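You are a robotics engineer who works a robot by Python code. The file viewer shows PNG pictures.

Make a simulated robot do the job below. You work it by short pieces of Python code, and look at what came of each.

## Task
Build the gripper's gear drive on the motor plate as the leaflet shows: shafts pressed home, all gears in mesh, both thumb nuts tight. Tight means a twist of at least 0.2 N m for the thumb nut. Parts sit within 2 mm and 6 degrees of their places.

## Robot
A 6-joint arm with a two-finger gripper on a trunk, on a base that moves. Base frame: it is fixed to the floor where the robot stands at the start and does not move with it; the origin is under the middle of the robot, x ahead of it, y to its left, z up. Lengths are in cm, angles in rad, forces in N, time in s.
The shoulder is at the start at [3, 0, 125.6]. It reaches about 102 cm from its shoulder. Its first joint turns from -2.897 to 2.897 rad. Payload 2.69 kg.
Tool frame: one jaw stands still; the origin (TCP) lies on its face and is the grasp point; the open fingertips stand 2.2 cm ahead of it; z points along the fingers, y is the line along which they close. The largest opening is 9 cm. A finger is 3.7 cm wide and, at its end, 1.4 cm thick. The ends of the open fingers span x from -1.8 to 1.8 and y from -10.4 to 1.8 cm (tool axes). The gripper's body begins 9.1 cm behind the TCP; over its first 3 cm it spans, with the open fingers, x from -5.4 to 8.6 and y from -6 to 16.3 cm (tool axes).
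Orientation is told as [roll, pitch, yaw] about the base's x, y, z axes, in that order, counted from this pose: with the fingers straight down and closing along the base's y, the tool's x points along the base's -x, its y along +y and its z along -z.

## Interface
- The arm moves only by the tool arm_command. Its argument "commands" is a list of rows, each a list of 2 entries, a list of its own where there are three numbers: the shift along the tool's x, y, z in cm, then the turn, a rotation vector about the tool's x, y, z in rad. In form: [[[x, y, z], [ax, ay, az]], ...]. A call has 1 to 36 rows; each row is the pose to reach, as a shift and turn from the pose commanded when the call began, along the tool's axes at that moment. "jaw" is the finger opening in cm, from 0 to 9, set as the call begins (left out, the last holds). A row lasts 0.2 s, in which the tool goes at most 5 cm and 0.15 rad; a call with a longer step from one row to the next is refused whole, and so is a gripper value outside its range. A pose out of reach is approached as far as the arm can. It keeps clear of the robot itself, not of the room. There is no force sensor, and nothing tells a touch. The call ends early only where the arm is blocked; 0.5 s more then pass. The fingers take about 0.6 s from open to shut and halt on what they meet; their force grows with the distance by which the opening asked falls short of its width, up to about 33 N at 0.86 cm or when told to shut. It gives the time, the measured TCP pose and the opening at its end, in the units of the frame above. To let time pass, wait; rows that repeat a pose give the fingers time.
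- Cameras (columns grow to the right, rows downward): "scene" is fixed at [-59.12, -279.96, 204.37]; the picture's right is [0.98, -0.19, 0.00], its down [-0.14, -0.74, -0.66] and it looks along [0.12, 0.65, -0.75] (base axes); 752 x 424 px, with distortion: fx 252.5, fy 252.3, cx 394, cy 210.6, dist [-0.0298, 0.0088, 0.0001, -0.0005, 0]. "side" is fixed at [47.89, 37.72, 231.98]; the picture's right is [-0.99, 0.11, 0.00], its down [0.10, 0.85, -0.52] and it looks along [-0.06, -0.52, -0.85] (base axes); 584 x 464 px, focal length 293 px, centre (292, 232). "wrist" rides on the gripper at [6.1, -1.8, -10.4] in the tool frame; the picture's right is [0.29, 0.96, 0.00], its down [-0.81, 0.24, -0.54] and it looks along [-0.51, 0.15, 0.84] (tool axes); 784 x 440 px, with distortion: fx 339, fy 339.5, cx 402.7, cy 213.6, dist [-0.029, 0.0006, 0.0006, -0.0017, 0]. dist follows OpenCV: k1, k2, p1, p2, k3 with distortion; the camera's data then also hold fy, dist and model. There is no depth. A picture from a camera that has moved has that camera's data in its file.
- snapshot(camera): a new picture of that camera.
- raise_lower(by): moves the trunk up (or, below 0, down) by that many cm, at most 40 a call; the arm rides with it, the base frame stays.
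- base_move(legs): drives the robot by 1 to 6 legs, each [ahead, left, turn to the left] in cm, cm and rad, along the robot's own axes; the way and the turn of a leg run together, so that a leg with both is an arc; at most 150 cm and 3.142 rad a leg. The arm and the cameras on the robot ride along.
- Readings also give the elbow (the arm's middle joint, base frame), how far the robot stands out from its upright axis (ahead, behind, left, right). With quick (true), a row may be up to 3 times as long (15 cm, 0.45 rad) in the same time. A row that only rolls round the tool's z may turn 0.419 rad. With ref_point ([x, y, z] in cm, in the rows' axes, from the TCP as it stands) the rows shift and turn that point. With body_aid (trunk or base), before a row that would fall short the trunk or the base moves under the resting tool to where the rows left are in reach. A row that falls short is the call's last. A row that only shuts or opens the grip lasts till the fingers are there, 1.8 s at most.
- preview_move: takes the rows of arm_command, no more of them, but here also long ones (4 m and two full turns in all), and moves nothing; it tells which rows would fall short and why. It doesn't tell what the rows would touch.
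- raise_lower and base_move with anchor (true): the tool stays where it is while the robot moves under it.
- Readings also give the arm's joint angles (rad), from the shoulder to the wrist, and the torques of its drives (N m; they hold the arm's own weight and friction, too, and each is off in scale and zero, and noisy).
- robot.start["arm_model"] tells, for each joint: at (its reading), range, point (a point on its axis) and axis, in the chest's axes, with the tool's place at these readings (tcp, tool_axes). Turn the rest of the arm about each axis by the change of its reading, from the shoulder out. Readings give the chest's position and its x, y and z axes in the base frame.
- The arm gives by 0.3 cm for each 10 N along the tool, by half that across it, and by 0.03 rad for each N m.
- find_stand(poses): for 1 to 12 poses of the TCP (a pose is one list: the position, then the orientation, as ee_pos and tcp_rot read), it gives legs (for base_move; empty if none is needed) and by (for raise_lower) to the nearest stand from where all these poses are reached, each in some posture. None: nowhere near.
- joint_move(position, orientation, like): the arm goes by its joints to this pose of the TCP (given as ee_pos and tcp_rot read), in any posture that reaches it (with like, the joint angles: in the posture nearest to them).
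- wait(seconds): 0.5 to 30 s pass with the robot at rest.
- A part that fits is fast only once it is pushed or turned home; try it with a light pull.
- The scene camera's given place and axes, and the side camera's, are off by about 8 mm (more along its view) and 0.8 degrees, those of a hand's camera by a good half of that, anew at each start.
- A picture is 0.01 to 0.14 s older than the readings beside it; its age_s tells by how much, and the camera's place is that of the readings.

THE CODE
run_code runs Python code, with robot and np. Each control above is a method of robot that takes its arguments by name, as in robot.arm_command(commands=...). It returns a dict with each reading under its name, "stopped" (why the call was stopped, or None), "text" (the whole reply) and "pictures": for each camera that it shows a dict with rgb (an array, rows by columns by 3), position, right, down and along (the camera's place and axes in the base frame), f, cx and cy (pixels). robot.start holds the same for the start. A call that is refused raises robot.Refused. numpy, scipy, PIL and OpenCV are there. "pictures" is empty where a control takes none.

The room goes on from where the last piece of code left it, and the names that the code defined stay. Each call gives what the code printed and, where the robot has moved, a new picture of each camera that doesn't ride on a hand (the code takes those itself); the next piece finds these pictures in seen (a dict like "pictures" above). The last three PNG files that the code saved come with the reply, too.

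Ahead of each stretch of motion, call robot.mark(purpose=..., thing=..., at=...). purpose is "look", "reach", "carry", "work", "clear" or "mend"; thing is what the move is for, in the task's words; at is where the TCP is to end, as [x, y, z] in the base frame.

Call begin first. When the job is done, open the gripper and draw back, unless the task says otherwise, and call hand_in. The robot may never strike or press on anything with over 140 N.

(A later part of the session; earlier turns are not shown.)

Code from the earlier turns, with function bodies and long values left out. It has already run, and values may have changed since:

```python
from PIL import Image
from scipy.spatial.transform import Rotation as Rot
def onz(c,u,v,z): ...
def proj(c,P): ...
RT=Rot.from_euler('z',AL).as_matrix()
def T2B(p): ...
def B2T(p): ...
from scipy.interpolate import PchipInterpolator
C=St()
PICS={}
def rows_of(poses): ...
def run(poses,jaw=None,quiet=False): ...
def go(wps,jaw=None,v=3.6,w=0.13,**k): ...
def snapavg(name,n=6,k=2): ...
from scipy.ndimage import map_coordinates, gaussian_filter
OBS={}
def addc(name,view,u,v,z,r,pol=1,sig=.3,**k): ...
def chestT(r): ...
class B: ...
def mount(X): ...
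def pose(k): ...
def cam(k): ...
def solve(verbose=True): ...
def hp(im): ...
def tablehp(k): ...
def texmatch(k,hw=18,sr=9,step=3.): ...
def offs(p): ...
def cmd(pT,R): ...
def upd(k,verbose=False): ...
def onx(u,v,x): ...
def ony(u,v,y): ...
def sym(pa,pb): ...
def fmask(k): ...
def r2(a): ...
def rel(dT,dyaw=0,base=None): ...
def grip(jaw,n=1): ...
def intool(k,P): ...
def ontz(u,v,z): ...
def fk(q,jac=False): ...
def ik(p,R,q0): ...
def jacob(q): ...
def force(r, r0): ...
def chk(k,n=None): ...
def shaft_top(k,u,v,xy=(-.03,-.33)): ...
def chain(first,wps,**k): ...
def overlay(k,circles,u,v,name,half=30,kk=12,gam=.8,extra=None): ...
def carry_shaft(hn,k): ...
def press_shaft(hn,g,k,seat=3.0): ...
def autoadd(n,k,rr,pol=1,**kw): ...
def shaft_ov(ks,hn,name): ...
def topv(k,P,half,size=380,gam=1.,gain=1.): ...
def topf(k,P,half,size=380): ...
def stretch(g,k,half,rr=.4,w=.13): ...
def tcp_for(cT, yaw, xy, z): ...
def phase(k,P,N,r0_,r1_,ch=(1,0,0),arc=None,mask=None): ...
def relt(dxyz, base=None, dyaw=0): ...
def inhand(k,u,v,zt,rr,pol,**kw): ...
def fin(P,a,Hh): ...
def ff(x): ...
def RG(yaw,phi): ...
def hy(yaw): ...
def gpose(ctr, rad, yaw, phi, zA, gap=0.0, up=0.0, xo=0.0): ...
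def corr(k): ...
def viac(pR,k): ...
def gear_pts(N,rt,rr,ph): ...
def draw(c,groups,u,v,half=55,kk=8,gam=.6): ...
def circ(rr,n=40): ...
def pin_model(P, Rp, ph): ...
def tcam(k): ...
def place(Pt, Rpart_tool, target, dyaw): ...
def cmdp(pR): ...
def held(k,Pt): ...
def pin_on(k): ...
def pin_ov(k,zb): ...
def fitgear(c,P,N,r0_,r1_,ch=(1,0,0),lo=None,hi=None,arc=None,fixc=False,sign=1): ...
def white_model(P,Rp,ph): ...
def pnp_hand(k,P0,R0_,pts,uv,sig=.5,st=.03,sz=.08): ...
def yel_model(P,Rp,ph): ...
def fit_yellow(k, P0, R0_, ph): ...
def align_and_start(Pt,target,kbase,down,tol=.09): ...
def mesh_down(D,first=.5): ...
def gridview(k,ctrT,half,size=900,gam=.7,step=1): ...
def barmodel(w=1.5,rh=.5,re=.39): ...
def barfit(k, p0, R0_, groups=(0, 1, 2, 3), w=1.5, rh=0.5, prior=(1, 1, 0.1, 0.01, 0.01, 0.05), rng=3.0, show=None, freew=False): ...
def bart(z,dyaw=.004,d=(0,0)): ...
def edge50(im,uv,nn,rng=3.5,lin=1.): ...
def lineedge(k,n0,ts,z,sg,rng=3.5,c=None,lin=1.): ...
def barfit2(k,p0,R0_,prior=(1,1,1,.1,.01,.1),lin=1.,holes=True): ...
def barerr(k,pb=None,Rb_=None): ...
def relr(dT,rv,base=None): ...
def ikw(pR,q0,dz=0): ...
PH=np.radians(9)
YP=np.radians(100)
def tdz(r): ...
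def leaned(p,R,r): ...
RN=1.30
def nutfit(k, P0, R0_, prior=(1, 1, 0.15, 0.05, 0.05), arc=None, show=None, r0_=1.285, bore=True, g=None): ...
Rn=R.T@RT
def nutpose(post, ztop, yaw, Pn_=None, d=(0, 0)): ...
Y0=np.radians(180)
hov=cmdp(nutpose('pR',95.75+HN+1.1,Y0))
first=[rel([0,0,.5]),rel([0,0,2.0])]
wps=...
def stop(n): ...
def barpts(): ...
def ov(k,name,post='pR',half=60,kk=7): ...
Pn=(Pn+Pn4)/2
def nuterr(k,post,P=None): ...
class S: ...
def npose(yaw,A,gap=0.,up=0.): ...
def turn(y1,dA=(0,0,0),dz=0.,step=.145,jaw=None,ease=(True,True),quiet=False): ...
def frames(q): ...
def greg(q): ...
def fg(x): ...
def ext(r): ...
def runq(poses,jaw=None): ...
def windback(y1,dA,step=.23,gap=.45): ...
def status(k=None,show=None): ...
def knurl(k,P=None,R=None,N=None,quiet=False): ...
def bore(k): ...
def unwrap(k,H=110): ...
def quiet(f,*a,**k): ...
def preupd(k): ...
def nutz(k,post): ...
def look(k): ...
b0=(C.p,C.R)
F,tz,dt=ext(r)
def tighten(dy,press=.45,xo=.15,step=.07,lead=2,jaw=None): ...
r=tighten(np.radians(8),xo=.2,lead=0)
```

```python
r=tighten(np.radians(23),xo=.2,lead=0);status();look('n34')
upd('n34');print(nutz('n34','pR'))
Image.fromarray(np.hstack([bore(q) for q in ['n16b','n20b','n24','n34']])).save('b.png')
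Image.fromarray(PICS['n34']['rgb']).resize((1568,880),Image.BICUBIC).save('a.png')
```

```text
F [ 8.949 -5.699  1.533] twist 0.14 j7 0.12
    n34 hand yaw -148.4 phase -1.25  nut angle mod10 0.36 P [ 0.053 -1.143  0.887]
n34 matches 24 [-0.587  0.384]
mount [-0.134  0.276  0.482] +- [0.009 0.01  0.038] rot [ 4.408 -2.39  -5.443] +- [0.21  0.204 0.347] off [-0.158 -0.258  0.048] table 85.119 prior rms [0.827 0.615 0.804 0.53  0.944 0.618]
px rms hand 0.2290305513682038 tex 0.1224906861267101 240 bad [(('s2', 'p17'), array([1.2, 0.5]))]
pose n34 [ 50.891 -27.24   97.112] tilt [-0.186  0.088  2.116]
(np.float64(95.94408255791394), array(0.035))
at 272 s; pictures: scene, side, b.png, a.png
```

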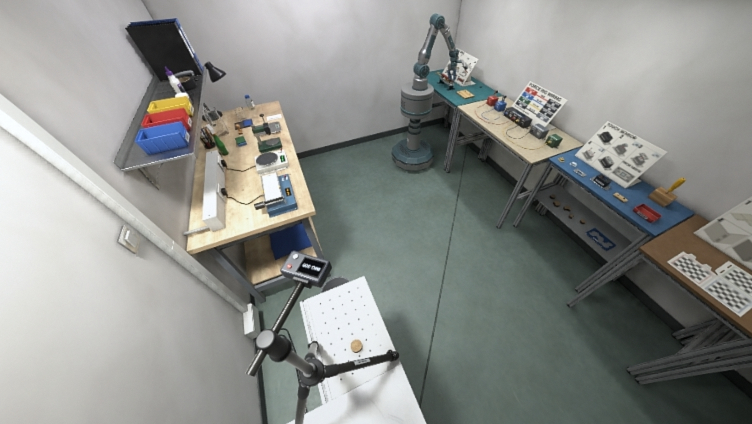

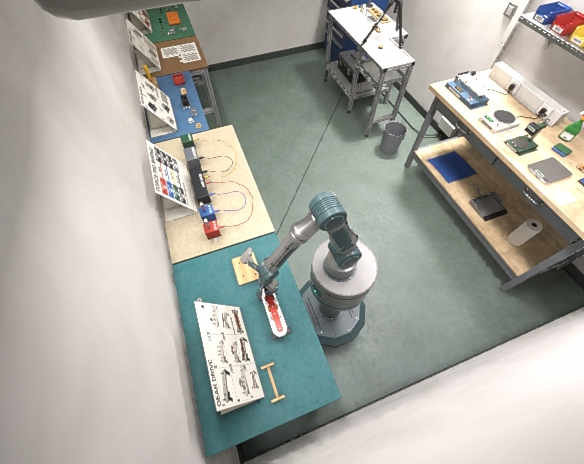

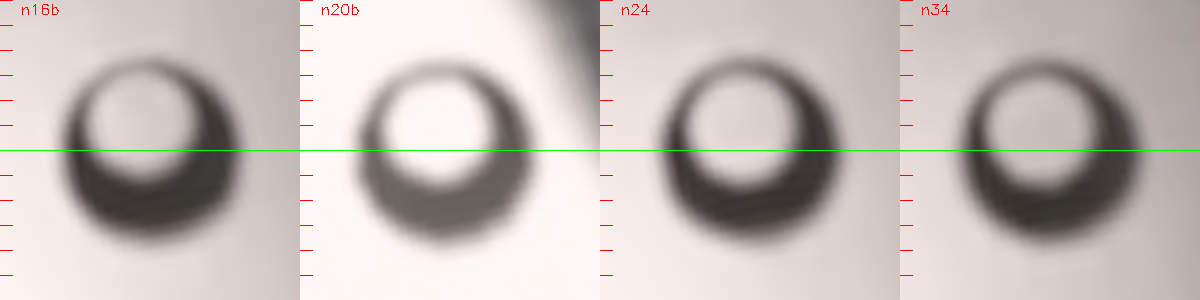

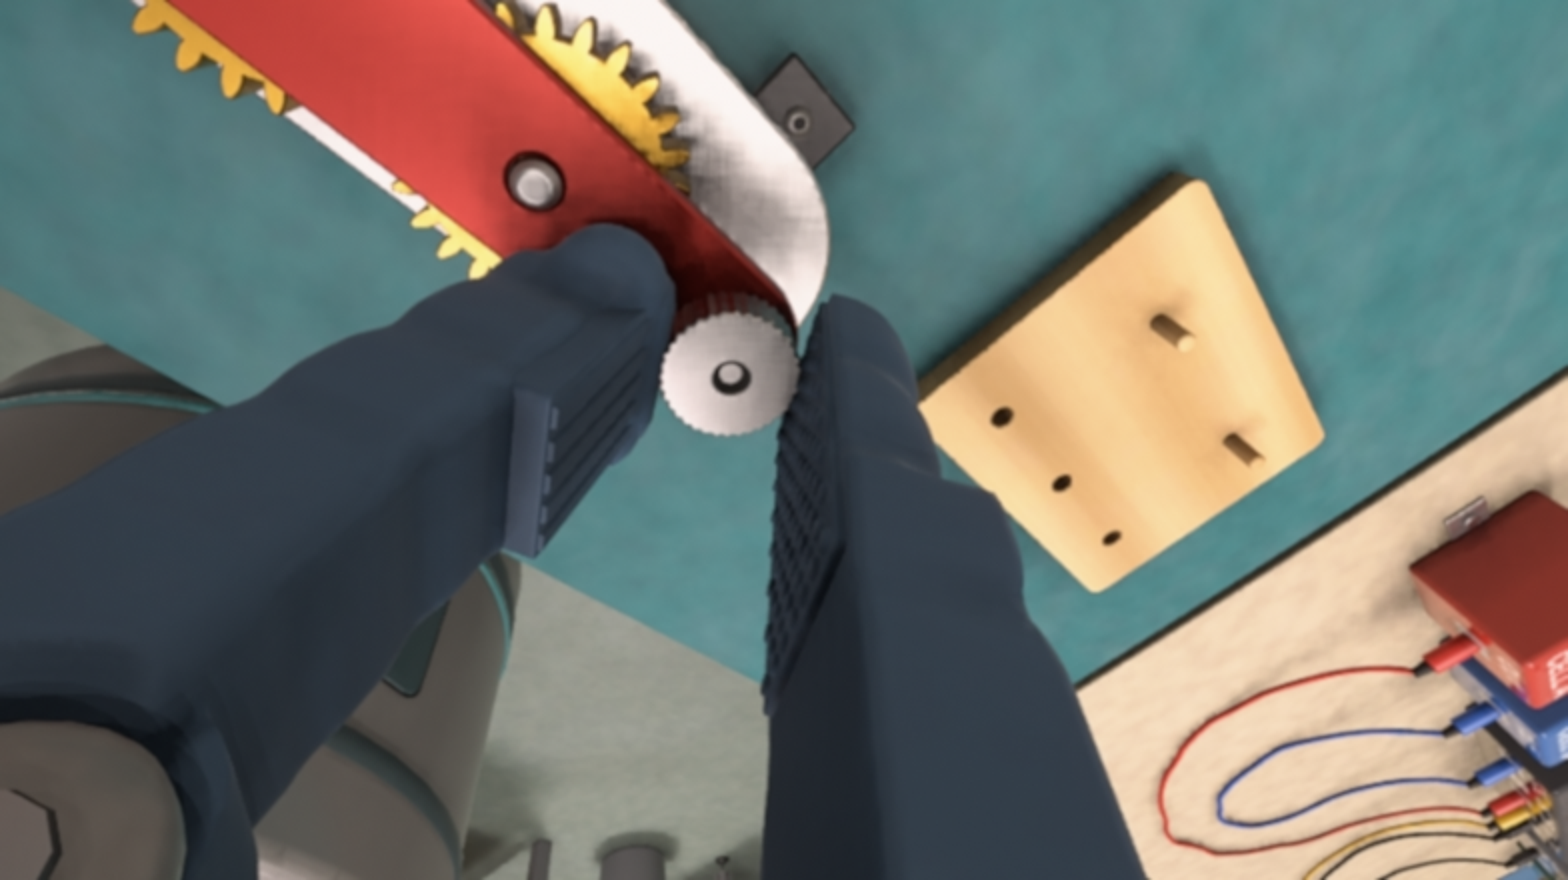

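```python
robot.mark(purpose="clear",thing="thumb nut",at=(C.p+[0,0,3]).tolist())
r=run([npose(S.yaw,S.A,gap=-.1),npose(S.yaw,S.A,gap=.15),npose(S.yaw,S.A,gap=.4,up=.2),npose(S.yaw,S.A,gap=.45,up=1.2),npose(S.yaw,S.A,gap=.45,up=2.8)],jaw=3.8)
NUT2=B.P['n2'].copy();NUT2[2]=86.5;print(B2T(NUT2))
robot.mark(purpose="reach",thing="thumb nut",at=gpose(NUT2,RN,YP,PH,1.0)[0].tolist())
hv=cmdp(gpose(NUT2,RN,YP,PH,1.0,gap=.4,up=5));print(B2T(hv[0]))
def swing(pts,yaws,end,n):
    # smooth path through pts (table frame) while the leaned hand turns through yaws (deg); ends at the pose 'end'
    P=np.array([C.p]+[T2B(p) for p in pts]+[end[0]]);Y=np.radians(yaws);s=np.r_[0,np.cumsum(np.maximum(np.linalg.norm(np.diff(P,axis=0),axis=1)/4,abs(np.diff(Y))/.24))]
    w=np.ones(n);w[0]=.5;w[-1]=.3;w[-2]=.7;x=np.cumsum(w)/w.sum()*s[-1];f=PchipInterpolator(s,P);g=PchipInterpolator(s,Y)
    d0=Rot.from_matrix(C.R@RG(Y[0],PH).T).as_rotvec();d1=Rot.from_matrix(end[1]@RG(Y[-1],PH).T).as_rotvec()
    return [(f(a),Rot.from_rotvec(d0+(d1-d0)*a/s[-1]).as_matrix()@RG(float(g(a)),PH)) for a in x]
ps=swing([[51.5,-28,102],[58,-33,103],[70,-37,101],[80.5,-36.6,96.5]],[np.degrees(S.yaw),-85,5,70,97,100],hv,24)
print(robot.preview_move(commands=rows_of(ps))['text'])
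pr=[(C.p,C.R)]+ps;print([round(Rot.from_matrix(a[1].T@b[1]).magnitude(),2) for a,b in zip(pr,pr[1:])],[round(np.linalg.norm(a[0]-b[0]),1) for a,b in zip(pr,pr[1:])])
r=runq(ps)
c=snapavg('m1',k=2);upd('m1')
```

```text
t=273.1 T-pos [ 51.11 -27.39  99.76] meas-cmd [-0.134  0.386  0.032] rot [ 0.001 -0.002 -0.001] jaw 3.73 stopped None
   q [-0.033, 0.183, 0.0, 2.274, -0.236, 0.616, 2.817] tau [0.65, -8.41, -1.18, -7.69, -0.09, 0.01, -0.13] chest z 110.51
[ 84.045 -35.822  86.5  ]
[ 82.587 -36.188  92.41 ]
would fall short: row 16, 17, 18, 19, 20, 21, 22, 23, 24 (row 16: joint 6 at its end (1 is at the shoulder); short by 1.0 cm and 2.531 rad; another posture of the arm reaches the last pose; with body_aid the robot looks for a place from which the rows are in reach)
[0.11, 0.21, 0.21, 0.21, 0.21, 0.21, 0.21, 0.21, 0.21, 0.21, 0.21, 0.21, 0.21, 0.22, 0.23, 0.22, 0.22, 0.2, 0.18, 0.17, 0.14, 0.08, 0.03, 0.01] [np.float64(0.3), np.float64(0.5), np.float64(0.5), np.float64(0.4), np.float64(0.4), np.float64(0.3), np.float64(0.5), np.float64(0.8), np.float64(1.1), np.float64(1.3), np.float64(1.4), np.float64(1.5), np.float64(1.5), np.float64(1.7), np.float64(2.1), np.float64(2.5), np.float64(2.7), np.float64(2.8), np.float64(3.0), np.float64(3.8), np.float64(3.9), np.float64(3.2), np.float64(2.5), np.float64(1.2)]
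t=278.9 meas-cmd [-0.256 -0.008 -0.04 ] jaw 3.73 stopped None q7 -1.866
m1 matches 25 [0.014 0.25 ]
mount [-0.135  0.274  0.482] +- [0.009 0.01  0.038] rot [ 4.417 -2.425 -5.364] +- [0.209 0.203 0.342] off [-0.16  -0.26   0.046] table 85.12 prior rms [0.836 0.617 0.803 0.529 0.949 0.617]
px rms hand 0.2291556426562942 tex 0.123545909970872 240 bad [(('s2', 'p17'), array([1.2, 0.5]))]
pose m1 [ 82.544 -36.227  92.479] tilt [-0.018  0.16   0.176]
at 279 s; pictures: scene, side, m1.png
```

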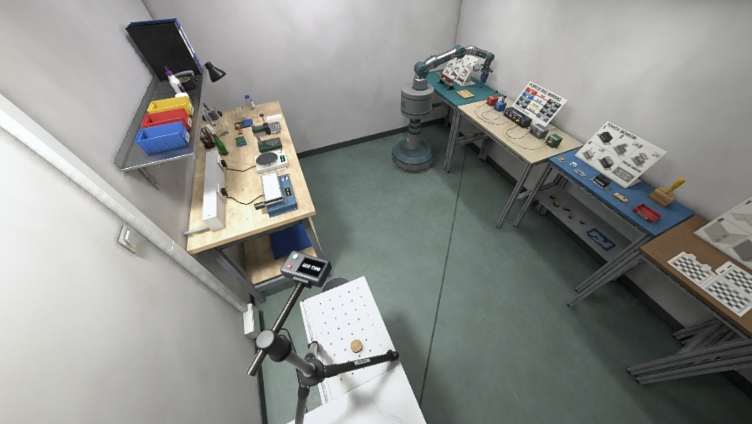

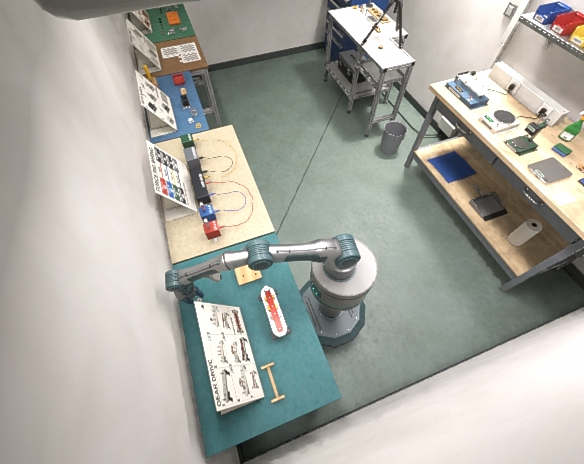

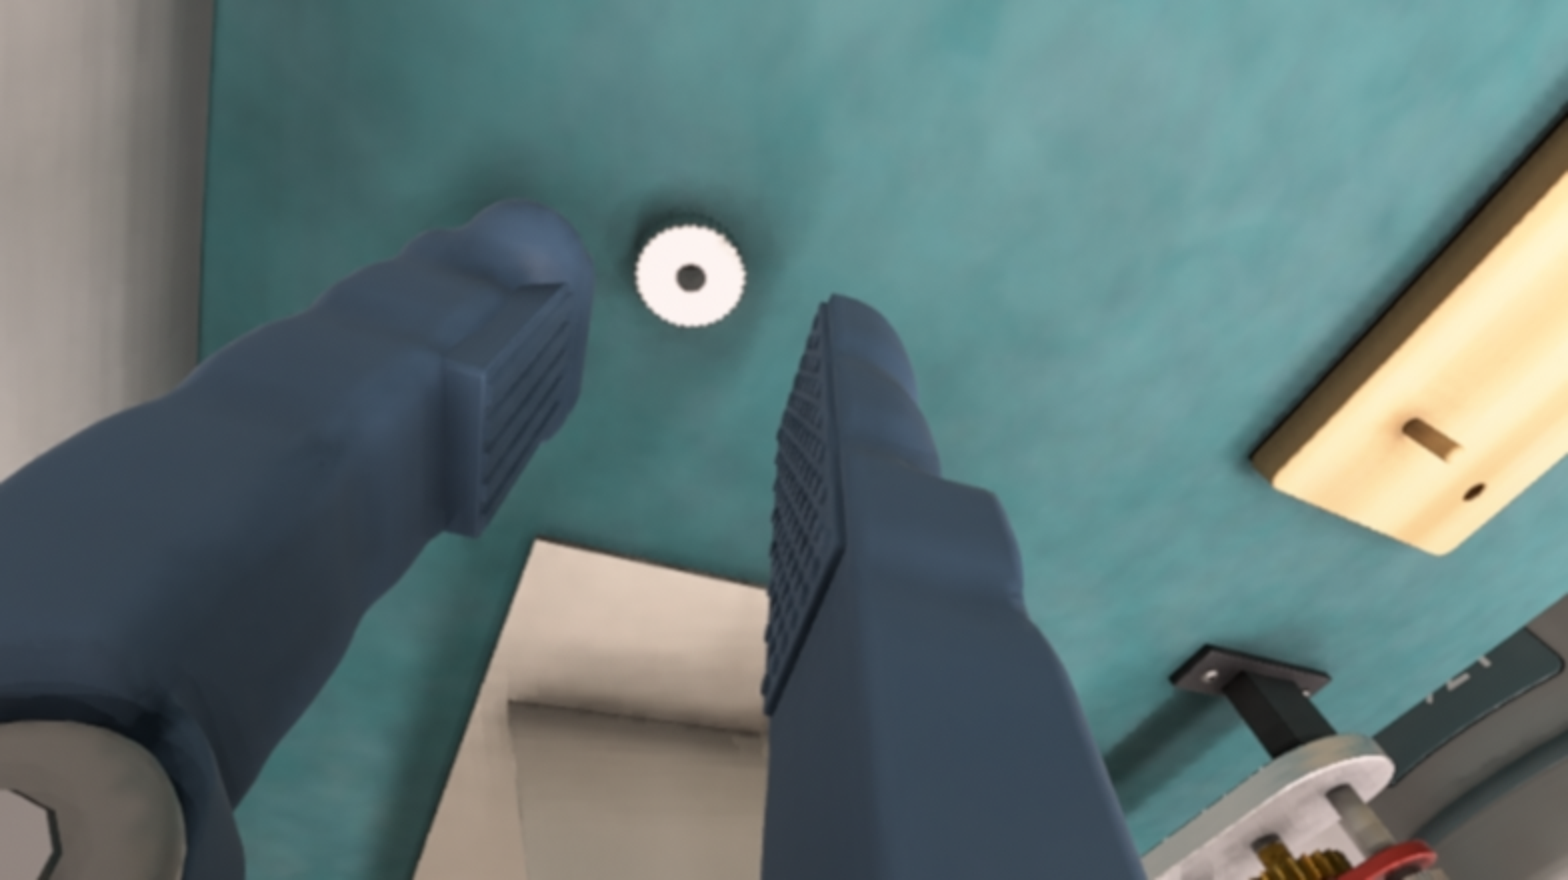

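```python
addc('n2','m1',345.2,138,86.5,1.3,-1,rng=2.5);solve(False)
NUT2=onz(cam('m1'),*OBS['n2']['m1'][:2],B.zt+1.35);print(B2T(B.P['n2']),B2T(NUT2),B2T(B.P['n1']))
g=[viac(gpose(NUT2,RN,YP,PH,1.0,gap=ga,up=u_),'m1') for ga,u_ in [(.4,2.6),(.3,.9),(.12,.06)]]
r=go(g,v=1.8);print(ext(r)[0])
c=snapavg('m2',k=2);upd('m2')
print('edge top in tool',intool('m2',NUT2+hy(YP)*RN),'tip z',held('m2',np.array([0,.07,2.2]))[2]-B.zt,proj(cam('m2'),NUT2)[0])
p,R=pose('m2');Pm0,Rm0=nutfit('m2',R.T@(NUT2-p),R.T@RT,prior=(1,1,.002,.02,.02))
```

```text
n2 m1 [345.028 138.586   1.304   0.162]
mount [-0.135  0.274  0.482] +- [0.009 0.01  0.038] rot [ 4.418 -2.424 -5.364] +- [0.209 0.203 0.342] off [-0.16  -0.26   0.046] table 85.12 prior rms [0.835 0.617 0.803 0.529 0.949 0.617]
px rms hand 0.22871602106581881 tex 0.12342746293877838 240 bad [(('s2', 'p17'), array([1.2, 0.5]))]
[ 84.077 -35.785  86.516] [ 84.071 -35.767  86.47 ] [ 77.401 -39.013  86.49 ]
t=280.2 T-pos [ 82.644 -35.923  87.48 ] meas-cmd [-0.295  0.013  0.04 ] rot [-0.     0.001  0.002] jaw 3.73 stopped None
   q [0.124, 1.206, 0.0, 0.74, -0.045, 1.339, -1.862] tau [-0.05, -23.46, -1.08, -8.82, 0.03, 0.44, -0.12] chest z 110.74
[ 0.243 -0.333 -0.977]
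m2 matches 24 [-0.053  0.135]
mount [-0.135  0.275  0.481] +- [0.009 0.01  0.038] rot [ 4.373 -2.465 -5.334] +- [0.207 0.202 0.336] off [-0.163 -0.261  0.045] table 85.12 prior rms [0.84  0.615 0.802 0.531 0.952 0.616]
px rms hand 0.22963583688582978 tex 0.12454570441438761 242 bad [(('s2', 'p17'), array([1.2, 0.5]))]
pose m2 [ 82.839 -35.937  87.482] tilt [-0.012  0.154  0.175]
edge top in tool [ 0.049 -0.099  1.009] tip z 0.19866302493083765 [358.756 188.02 ]
m2 nutfit [-0.014 -0.033 -0.    -0.011 -0.015  0.012] n 120 res 0.3 P [ 0.081 -1.365  0.812]
at 280 s; pictures: scene, side, m2.png
```

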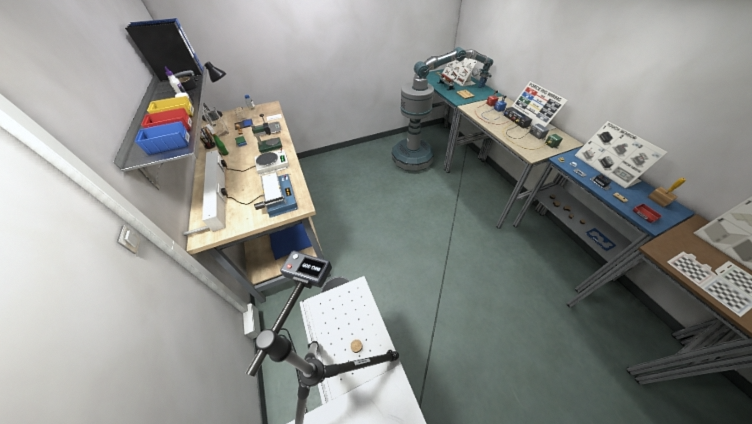

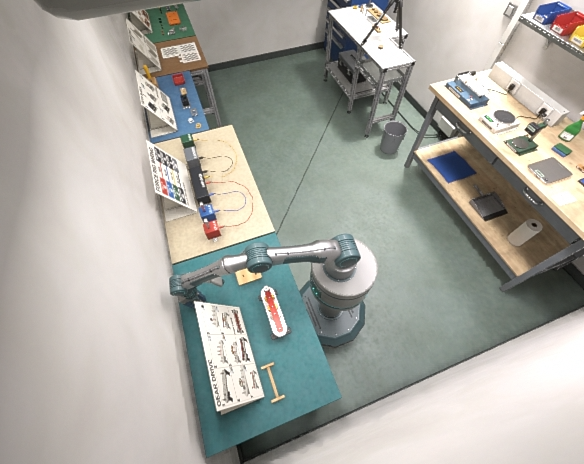

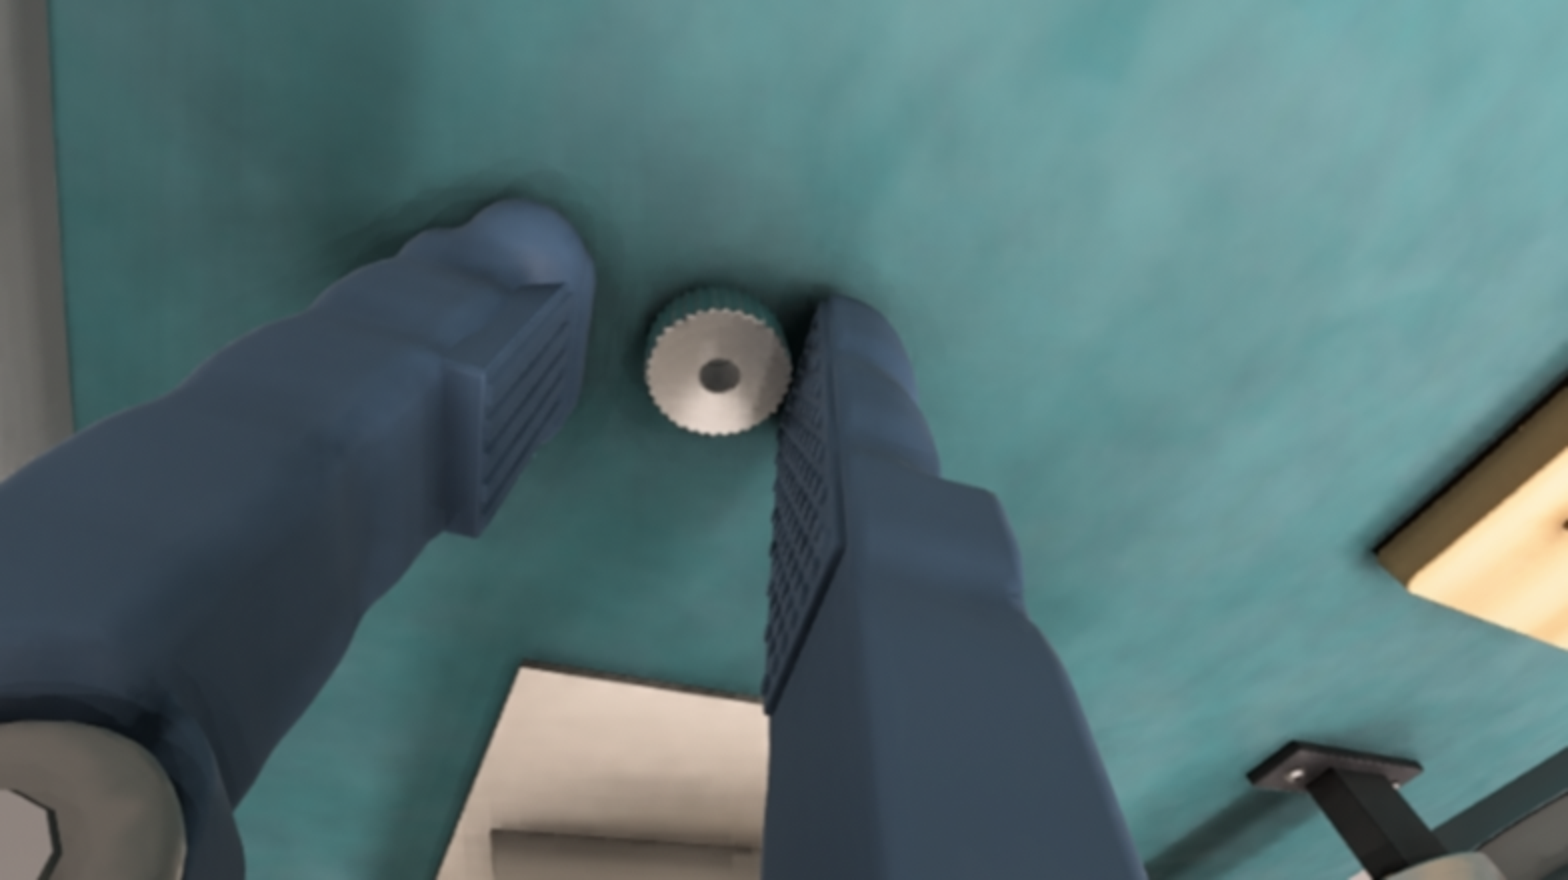

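```python
r=run([relt([0,-.08,0]),relt([0,-.1,0])],jaw=2.0)
c=chk('m3');p,R=pose('m3')
Pm,Rm_=nutfit('m3',R.T@(NUT2-p),R.T@RT,prior=(1,1,.002,.1,.1),show='b.png');tl=Rot.from_matrix(RT.T@R@Rm_).as_rotvec();print('tilt',tl)
assert 2.35<r['gripper_width']<2.6 and abs(tl[:2]).max()<.06
Pn=Pm.copy();Rn=R.T@RT;Y0=np.radians(208);S.post='pL'
hov=cmdp(nutpose('pL',95.73+1.33+.9,Y0));print(B2T(hov[0]))
robot.mark(purpose="carry",thing="thumb nut",at=(hov[0]-[0,0,1.6]).tolist())
first=[rel([0,0,.5]),rel([0,0,2.0])]
wps=[(T2B([79,-36.8,95]),RG(np.radians(105),PH)),(T2B([68,-36.5,100]),RG(np.radians(128),PH)),(T2B([57,-28,101.8]),RG(np.radians(160),PH)),(T2B([52,-13,101.4]),RG(np.radians(194),PH)),(hov[0]+T2B([.1,-.8,1.2]),RG(np.radians(206),PH)),hov]
r=run(chain(first,wps,v=4.0,w=.14))
c=snapavg('m4',k=2);upd('m4');ov('m4','a.png','pL')
P4,R4=nutfit('m4',Pn,Rn,prior=(1,1,.002,.02,.02));nuterr('m4','pL',P4)
```

```text
t=281.3 T-pos [ 82.921 -35.806  87.62 ] meas-cmd [-0.116  0.113  0.18 ] rot [-0.001  0.004  0.001] jaw 2.46 stopped None
   q [0.124, 1.215, 0.0, 0.723, -0.044, 1.351, -1.862] tau [-0.21, -22.57, -1.34, -9.18, -0.01, 0.24, -0.12] chest z 110.74
m3 matches 24 [-0.038  0.127]
mount [-0.136  0.275  0.48 ] +- [0.009 0.01  0.038] rot [ 4.347 -2.488 -5.262] +- [0.205 0.201 0.333] off [-0.163 -0.26   0.045] table 85.123 prior rms [0.838 0.616 0.807 0.53  0.951 0.613]
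px rms hand 0.22980975396351305 tex 0.12558747657824654 242 bad [(('s2', 'p17'), array([1.2, 0.5]))]
pose m3 [ 82.998 -35.885  87.545] tilt [-0.011  0.156  0.176]
m3 nutfit [-0.092  0.005 -0.     0.012 -0.082  0.014] n 120 res 0.36 P [ 0.054 -1.142  0.909]
tilt [ 0.012 -0.082 -0.   ]
Traceback (most recent call last):
  File "code143", line 4, in <module>
    assert 2.35<r['gripper_width']<2.6 and abs(tl[:2]).max()<.06
           ^^^^^^^^^^^^^^^^^^^^^^^^^^^^^^^^^^^^^^^^^^^^^^^^^^^^^
AssertionError
at 281 s; pictures: scene, side, b.png
```

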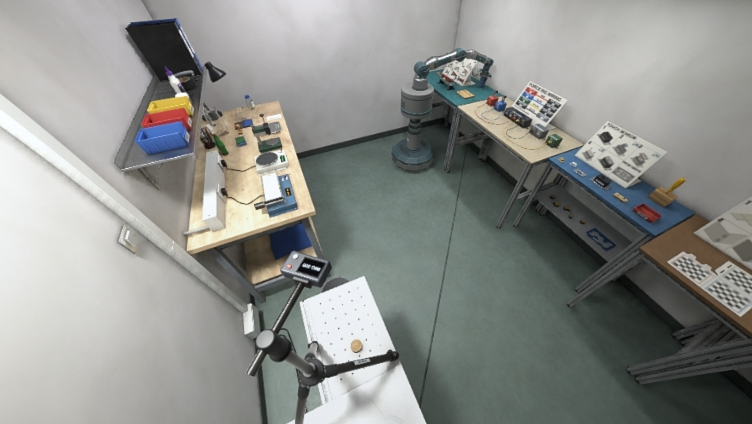

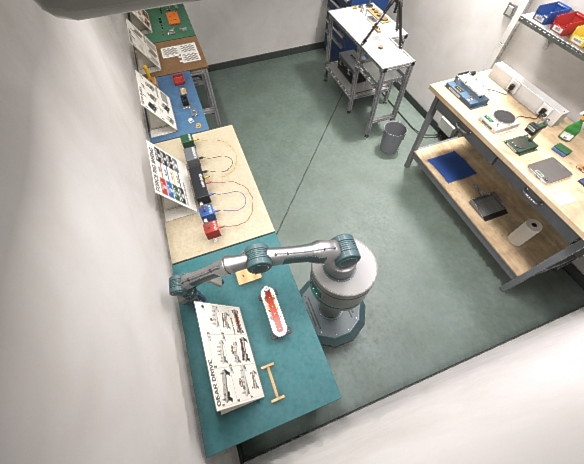

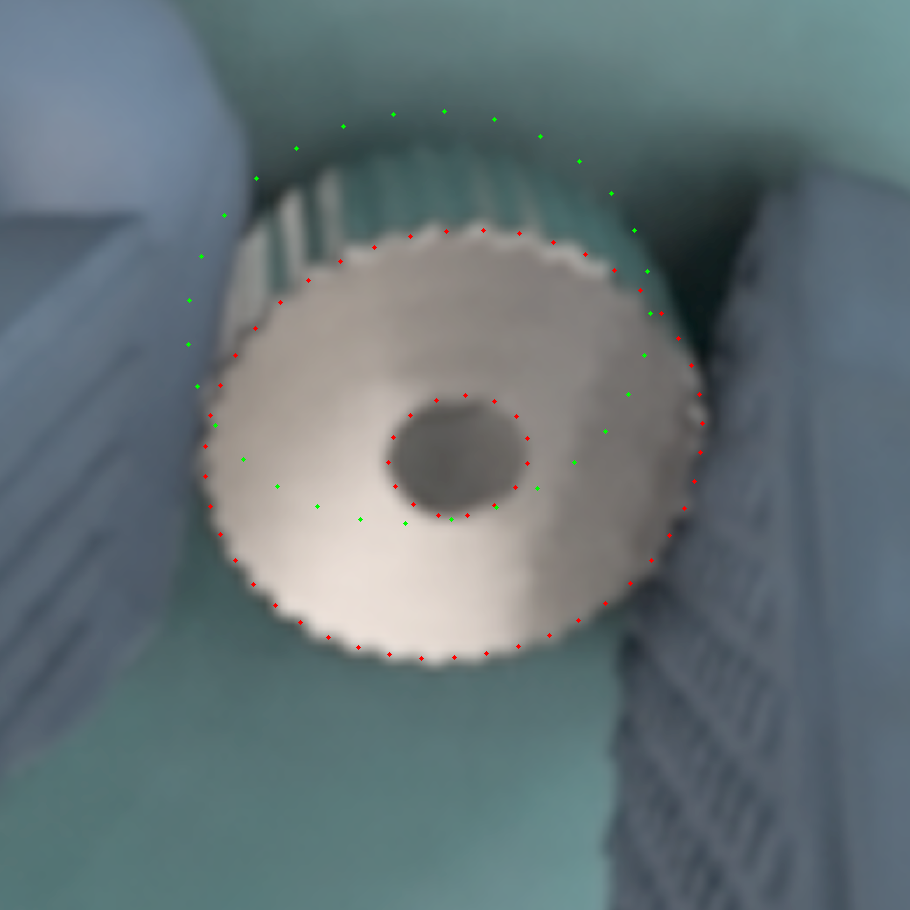

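```python
def flutes(k,P,R,show=False):
    # tilt about the tool's x that makes the knurl's flutes run straight along the axis
    c=tcam(k);im=PICS[k]['f32'];best=[]
    for tl in np.arange(-.16,.161,.01):
        R2=Rot.from_rotvec([tl,0,0]).as_matrix()@R;ez=R2[:,2];ex=np.array([1.,0,0]);ex=ex-ez*(ex@ez);ex/=np.linalg.norm(ex);ey=np.cross(ez,ex)
        a=np.radians(np.arange(-40,55,.5));z=np.linspace(-.8,-.2,13);A,Z=np.meshgrid(a,z)
        Q=P+1.27*(np.cos(A)[...,None]*ex+np.sin(A)[...,None]*ey)+Z[...,None]*ez;uv=proj(c,Q.reshape(-1,3))
        V=np.stack([map_coordinates(im[...,i],[uv[:,1],uv[:,0]],order=3).reshape(A.shape) for i in range(3)],-1)
        V=V-gaussian_filter(V,(0,10,0));best.append((V.mean(0)**2).sum()/(V**2).mean(0).sum())
    best=np.array(best);j=best.argmax();return round(-.16+.01*j,3),round(best[j],3)
for k in ['n2','n3','n4','n5','n6','n7c','n8','n9','n13','n17','m2','m3']:
    p,R=pose(k);P,R1=quiet(nutfit,k,Pn if k[0]=='n' else Pm,R.T@RT,prior=(1,1,.002,.1,.1));print(k,'rim fit tilt about tool x,y',Rot.from_matrix(R1@(R.T@RT).T).as_rotvec()[:2],'flutes',flutes(k,P,R.T@RT))
```

```text
n2 rim fit tilt about tool x,y [0.013 0.007] flutes (np.float64(0.01), np.float32(0.881))
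n3 rim fit tilt about tool x,y [ 0.031 -0.012] flutes (np.float64(0.01), np.float32(0.98))
n4 rim fit tilt about tool x,y [0.043 0.013] flutes (np.float64(0.0), np.float32(0.914))
n5 rim fit tilt about tool x,y [0.041 0.013] flutes (np.float64(0.0), np.float32(0.93))
n6 rim fit tilt about tool x,y [ 0.065 -0.001] flutes (np.float64(0.0), np.float32(0.917))
n7c rim fit tilt about tool x,y [0.034 0.017] flutes (np.float64(0.0), np.float32(0.928))
n8 rim fit tilt about tool x,y [0.02  0.052] flutes (np.float64(-0.05), np.float32(0.757))
n9 rim fit tilt about tool x,y [0.03  0.023] flutes (np.float64(-0.02), np.float32(0.878))
n13 rim fit tilt about tool x,y [ 0.028 -0.004] flutes (np.float64(0.0), np.float32(0.935))
n17 rim fit tilt about tool x,y [0.051 0.005] flutes (np.float64(0.01), np.float32(0.919))
m2 rim fit tilt about tool x,y [0.01  0.002] flutes (np.float64(0.01), np.float32(0.657))
m3 rim fit tilt about tool x,y [0.083 0.003] flutes (np.float64(0.04), np.float32(0.967))
at 281 s; pictures: none, as the robot has not moved
```

```python
PH0=np.radians(9);PH=PH0+.037
p,R=pose('m3');Pn=Pm.copy();Rn=Rot.from_rotvec([.037,0,0]).as_matrix()@R.T@RT;Y0=np.radians(208);S.post='pL'
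hov=cmdp(nutpose('pL',95.73+1.33+.9,Y0));print(B2T(hov[0]))
q=np.array(C.last['joint angles']);pc,Rch=chestT(C.last)
for yw in (120,150,180,200,208):
    q,e=ikw(nutpose('pL',98,np.radians(yw)),q)
print(q)
robot.mark(purpose="carry",thing="thumb nut",at=(hov[0]-[0,0,1.6]).tolist())
first=[rel([0,0,.5]),rel([0,0,2.0])]
wps=[(T2B([79,-36.8,95]),RG(np.radians(105),PH0+.01)),(T2B([68,-36.5,100]),RG(np.radians(128),PH)),(T2B([57,-28,101.8]),RG(np.radians(160),PH)),(T2B([52,-13,101.4]),RG(np.radians(194),PH)),(hov[0]+T2B([.1,-.8,1.2]),RG(np.radians(206),PH)),hov]
r=run(chain(first,wps,v=4.0,w=.14))
c=snapavg('m4',k=2);upd('m4');ov('m4','a.png','pL')
P4,R4=nutfit('m4',Pn,Rn,prior=(1,1,.002,.02,.02));nuterr('m4','pL',P4);print(flutes('m4',P4,pose('m4')[1].T@RT))
```

```text
[50.695 -7.117 99.028]
[-0.541  0.305  0.     2.123 -0.288  0.741 -2.878]
t=286.2 T-pos [50.469 -7.039 98.82 ] meas-cmd [-0.227  0.078 -0.208] rot [-0.002  0.002 -0.002] jaw 2.46 stopped None
   q [-0.548, 0.305, 0.0, 2.126, -0.288, 0.742, -2.871] tau [-0.04, -11.21, -1.54, -7.58, -0.26, 0.1, -0.02] chest z 110.64
m4 matches 38 [0.123 0.052]
mount [-0.137  0.273  0.479] +- [0.009 0.01  0.038] rot [ 4.342 -2.433 -5.365] +- [0.202 0.198 0.33 ] off [-0.167 -0.264  0.039] table 85.124 prior rms [0.838 0.618 0.805 0.53  0.969 0.617]
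px rms hand 0.22988628977698794 tex 0.1269612244656173 242 bad [(('s2', 'p17'), array([1.2, 0.5]))]
pose m4 [50.474 -6.978 98.87 ] tilt [-0.198  0.121  2.05 ]
m4 nutfit [ 0.012  0.011 -0.001 -0.021 -0.034  0.016] n 117 res 0.3 P [ 0.045 -1.155  0.907]
m4 nut err n,t [-0.203  0.046] top z 97.758
(np.float64(-0.01), np.float32(0.832))
at 286 s; pictures: scene, side, m4.png, a.png
```

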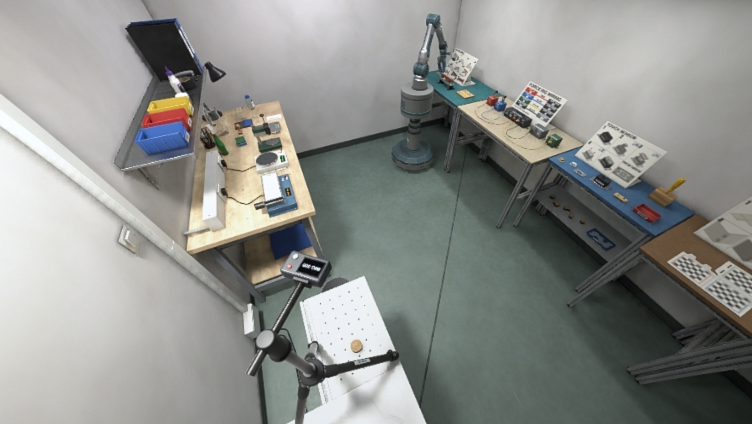

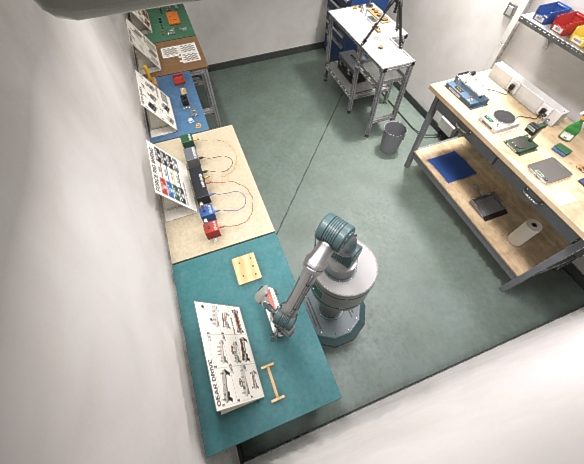

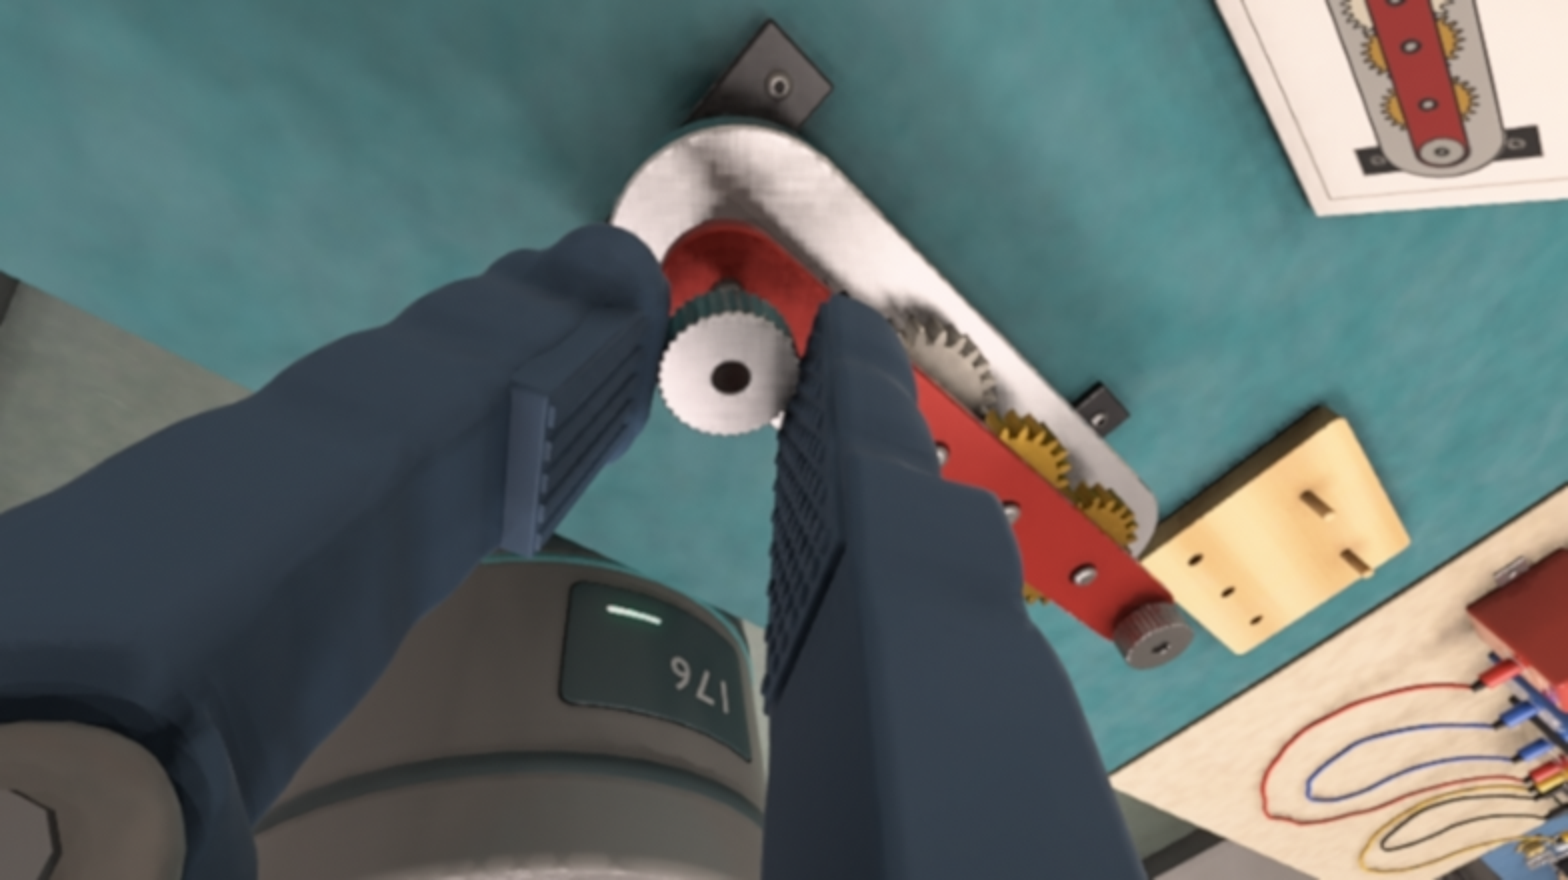

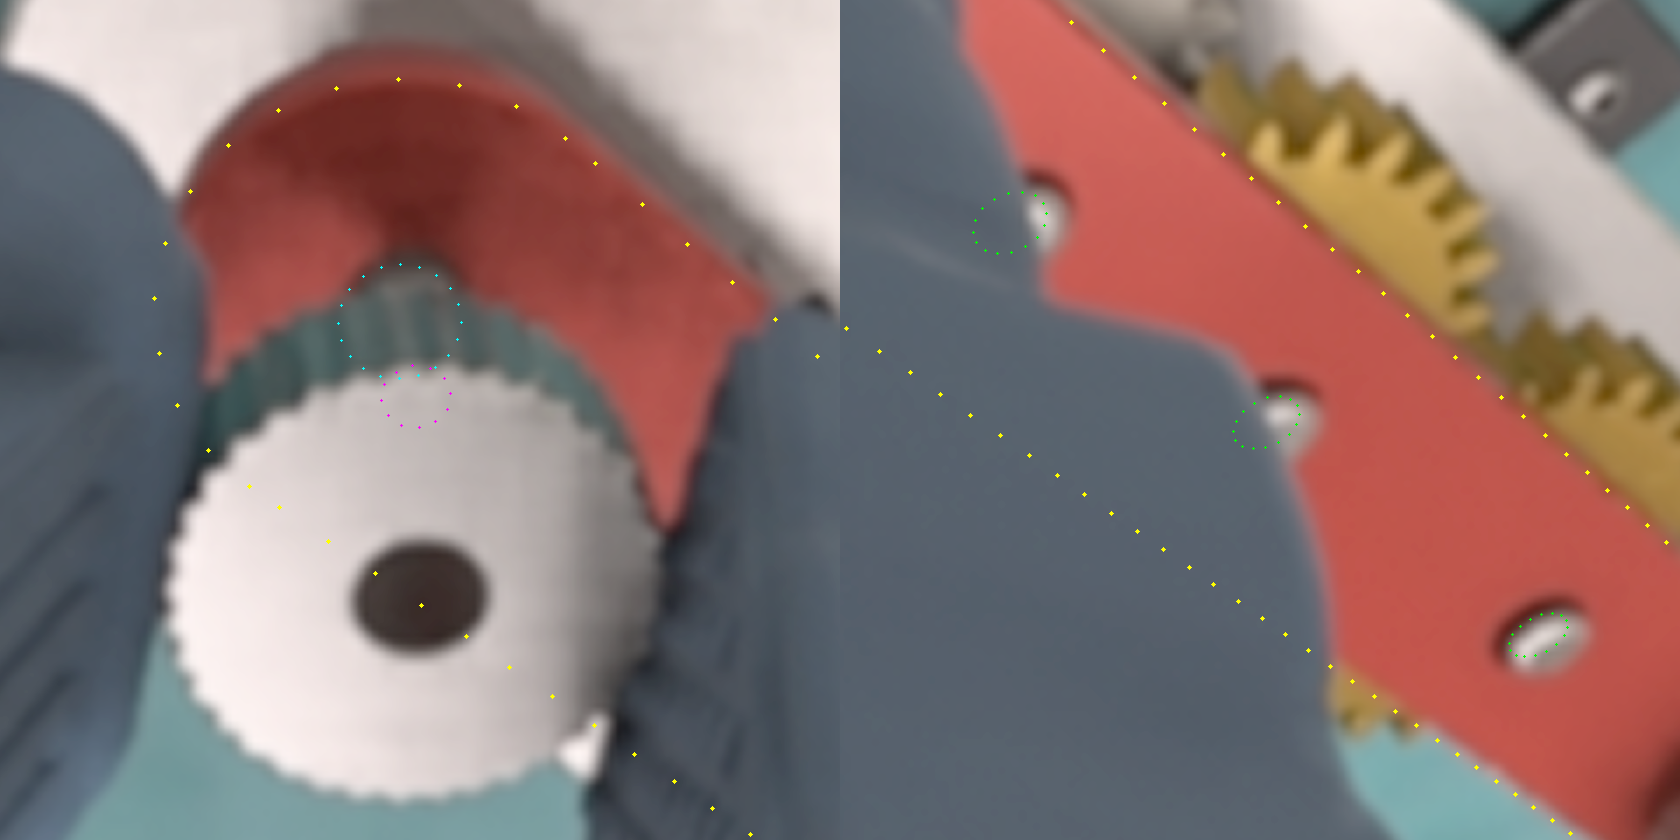

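```python
Pn=P4.copy();print(B2T(B.P['pL']))
r=run([rel([.12,-.03,-.2]),rel([.2,-.04,-.42]),rel([.2,-.04,-.48])])
c=snapavg('m5',k=0);upd('m5');e=nuterr('m5','pL');ov('m5','a.png','pL')
```

```text
[50.266 -6.156 95.697]
t=287.2 T-pos [50.76  -7.028 98.41 ] meas-cmd [-0.136  0.129 -0.138] rot [-0.002  0.002 -0.002] jaw 2.46 stopped None
   q [-0.545, 0.316, 0.0, 2.122, -0.291, 0.735, -2.869] tau [0.51, -11.08, -1.65, -7.77, -0.26, 0.03, -0.08] chest z 110.64
m5 matches 40 [0.046 0.106]
mount [-0.138  0.271  0.478] +- [0.008 0.01  0.038] rot [ 4.346 -2.401 -5.442] +- [0.198 0.196 0.328] off [-0.169 -0.265  0.036] table 85.124 prior rms [0.841 0.622 0.805 0.532 0.969 0.619]
px rms hand 0.22974373627353414 tex 0.12781027119913801 243 bad [(('s2', 'p17'), array([1.2, 0.5]))]
pose m5 [50.747 -6.947 98.503] tilt [-0.198  0.122  2.05 ]
m5 nut err n,t [0.067 0.076] top z 97.39
at 287 s; pictures: scene, side, a.png
```

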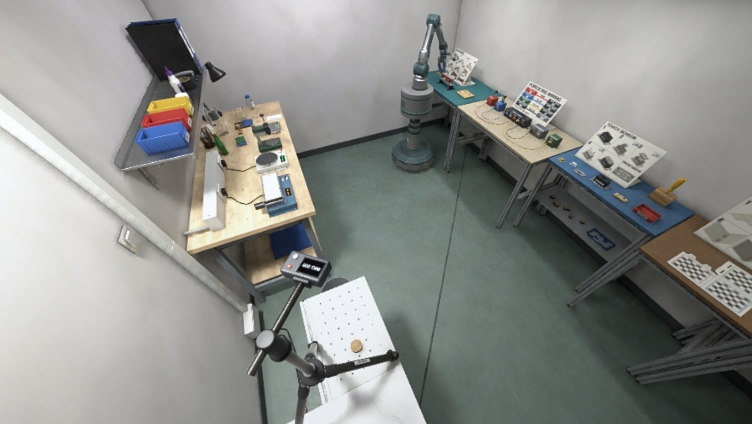

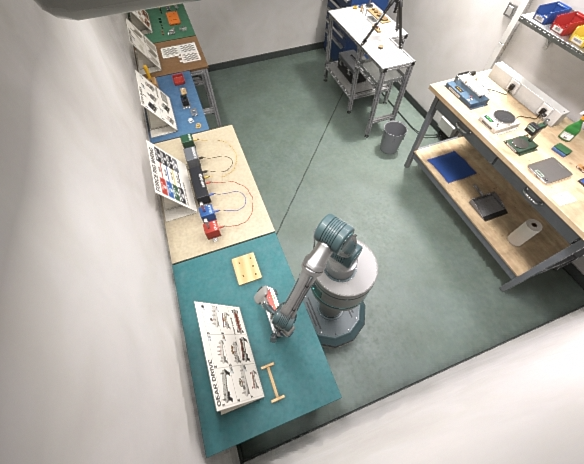

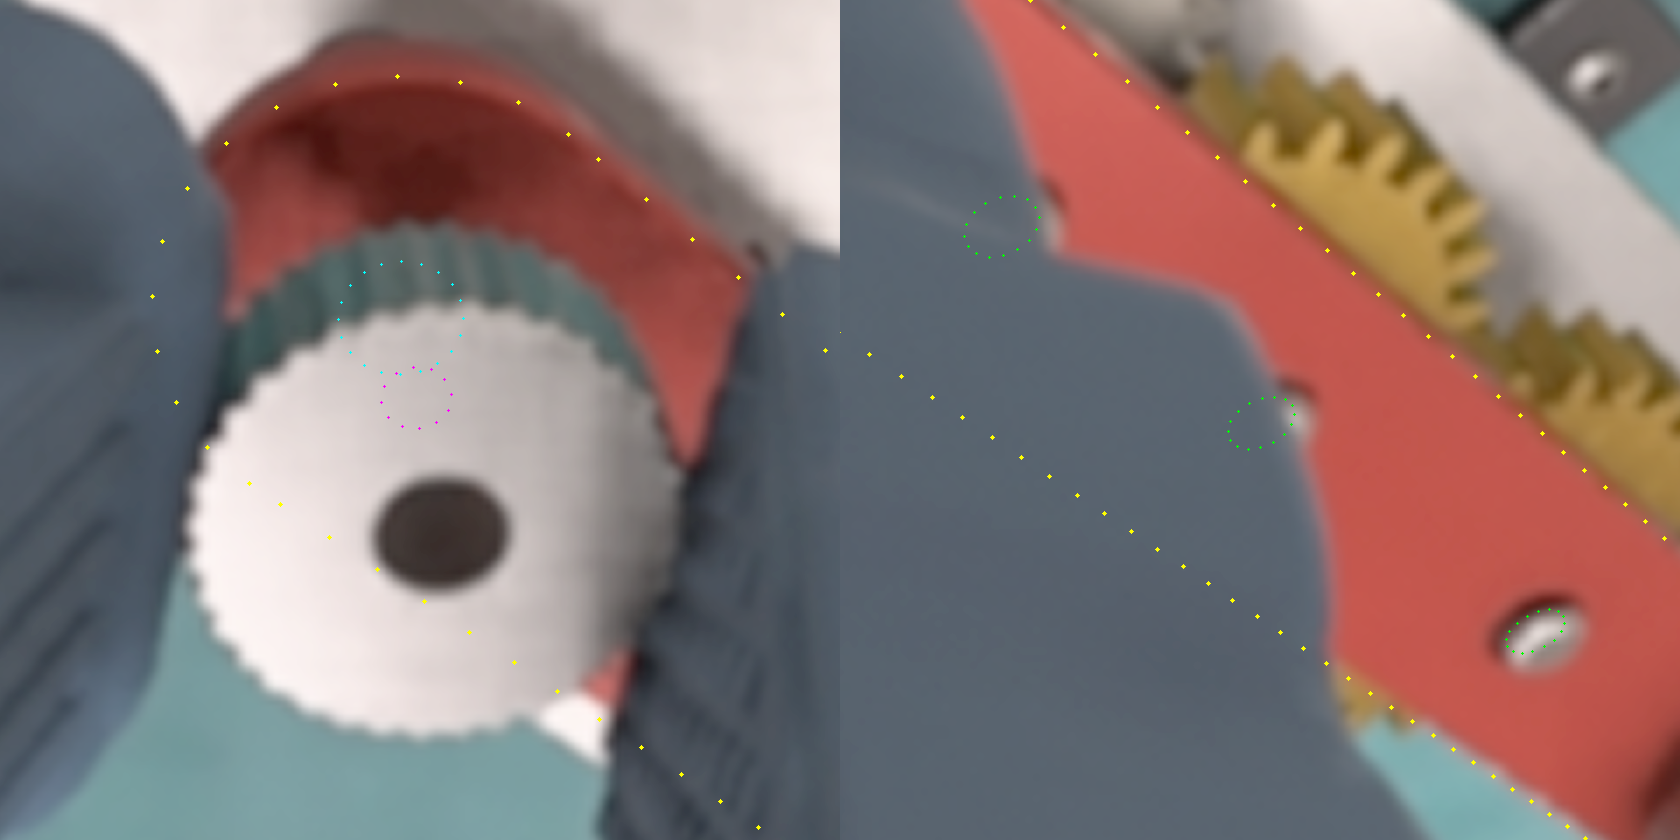

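```python
r=run([rel([0,-.05,-.15]),rel([-.01,-.06,-.4]),rel([-.01,-.06,-.7]),rel([-.01,-.06,-.95]),rel([-.01,-.06,-1.1])]);F,tz,dt=ext(r);print('F',F)
c=chk('m6');P6,R6=nutfit('m6',Pn,Rn,prior=(1,1,.002,.05,.05),show='b.png');e=nuterr('m6','pL');print(flutes('m6',P6,pose('m6')[1].T@RT))
```

```text
t=288.6 T-pos [50.639 -7.184 97.53 ] meas-cmd [-0.246  0.033  0.082] rot [-0.003  0.004 -0.002] jaw 2.46 stopped None
   q [-0.543, 0.337, 0.0, 2.129, -0.3, 0.71, -2.861] tau [1.02, -11.18, -1.39, -7.64, -0.18, -0.4, -0.15] chest z 110.72
F [-1.899 -0.736  2.198]
m6 matches 37 [-0.031  0.141]
mount [-0.137  0.272  0.477] +- [0.008 0.01  0.038] rot [ 4.353 -2.406 -5.435] +- [0.196 0.195 0.327] off [-0.169 -0.266  0.036] table 85.125 prior rms [0.842 0.624 0.806 0.536 0.966 0.616]
px rms hand 0.22940696142395434 tex 0.1284900205057795 243 bad [(('s2', 'p17'), array([1.2, 0.5]))]
pose m6 [50.719 -7.062 97.478] tilt [-0.198  0.123  2.051]
m6 nutfit [-0.003  0.038 -0.001 -0.031 -0.029  0.015] n 117 res 0.35 P [ 0.007 -1.159  0.907]
m6 nut err n,t [ 0.041 -0.037] top z 96.365
(np.float64(0.0), np.float32(0.839))
at 289 s; pictures: scene, side, b.png
```

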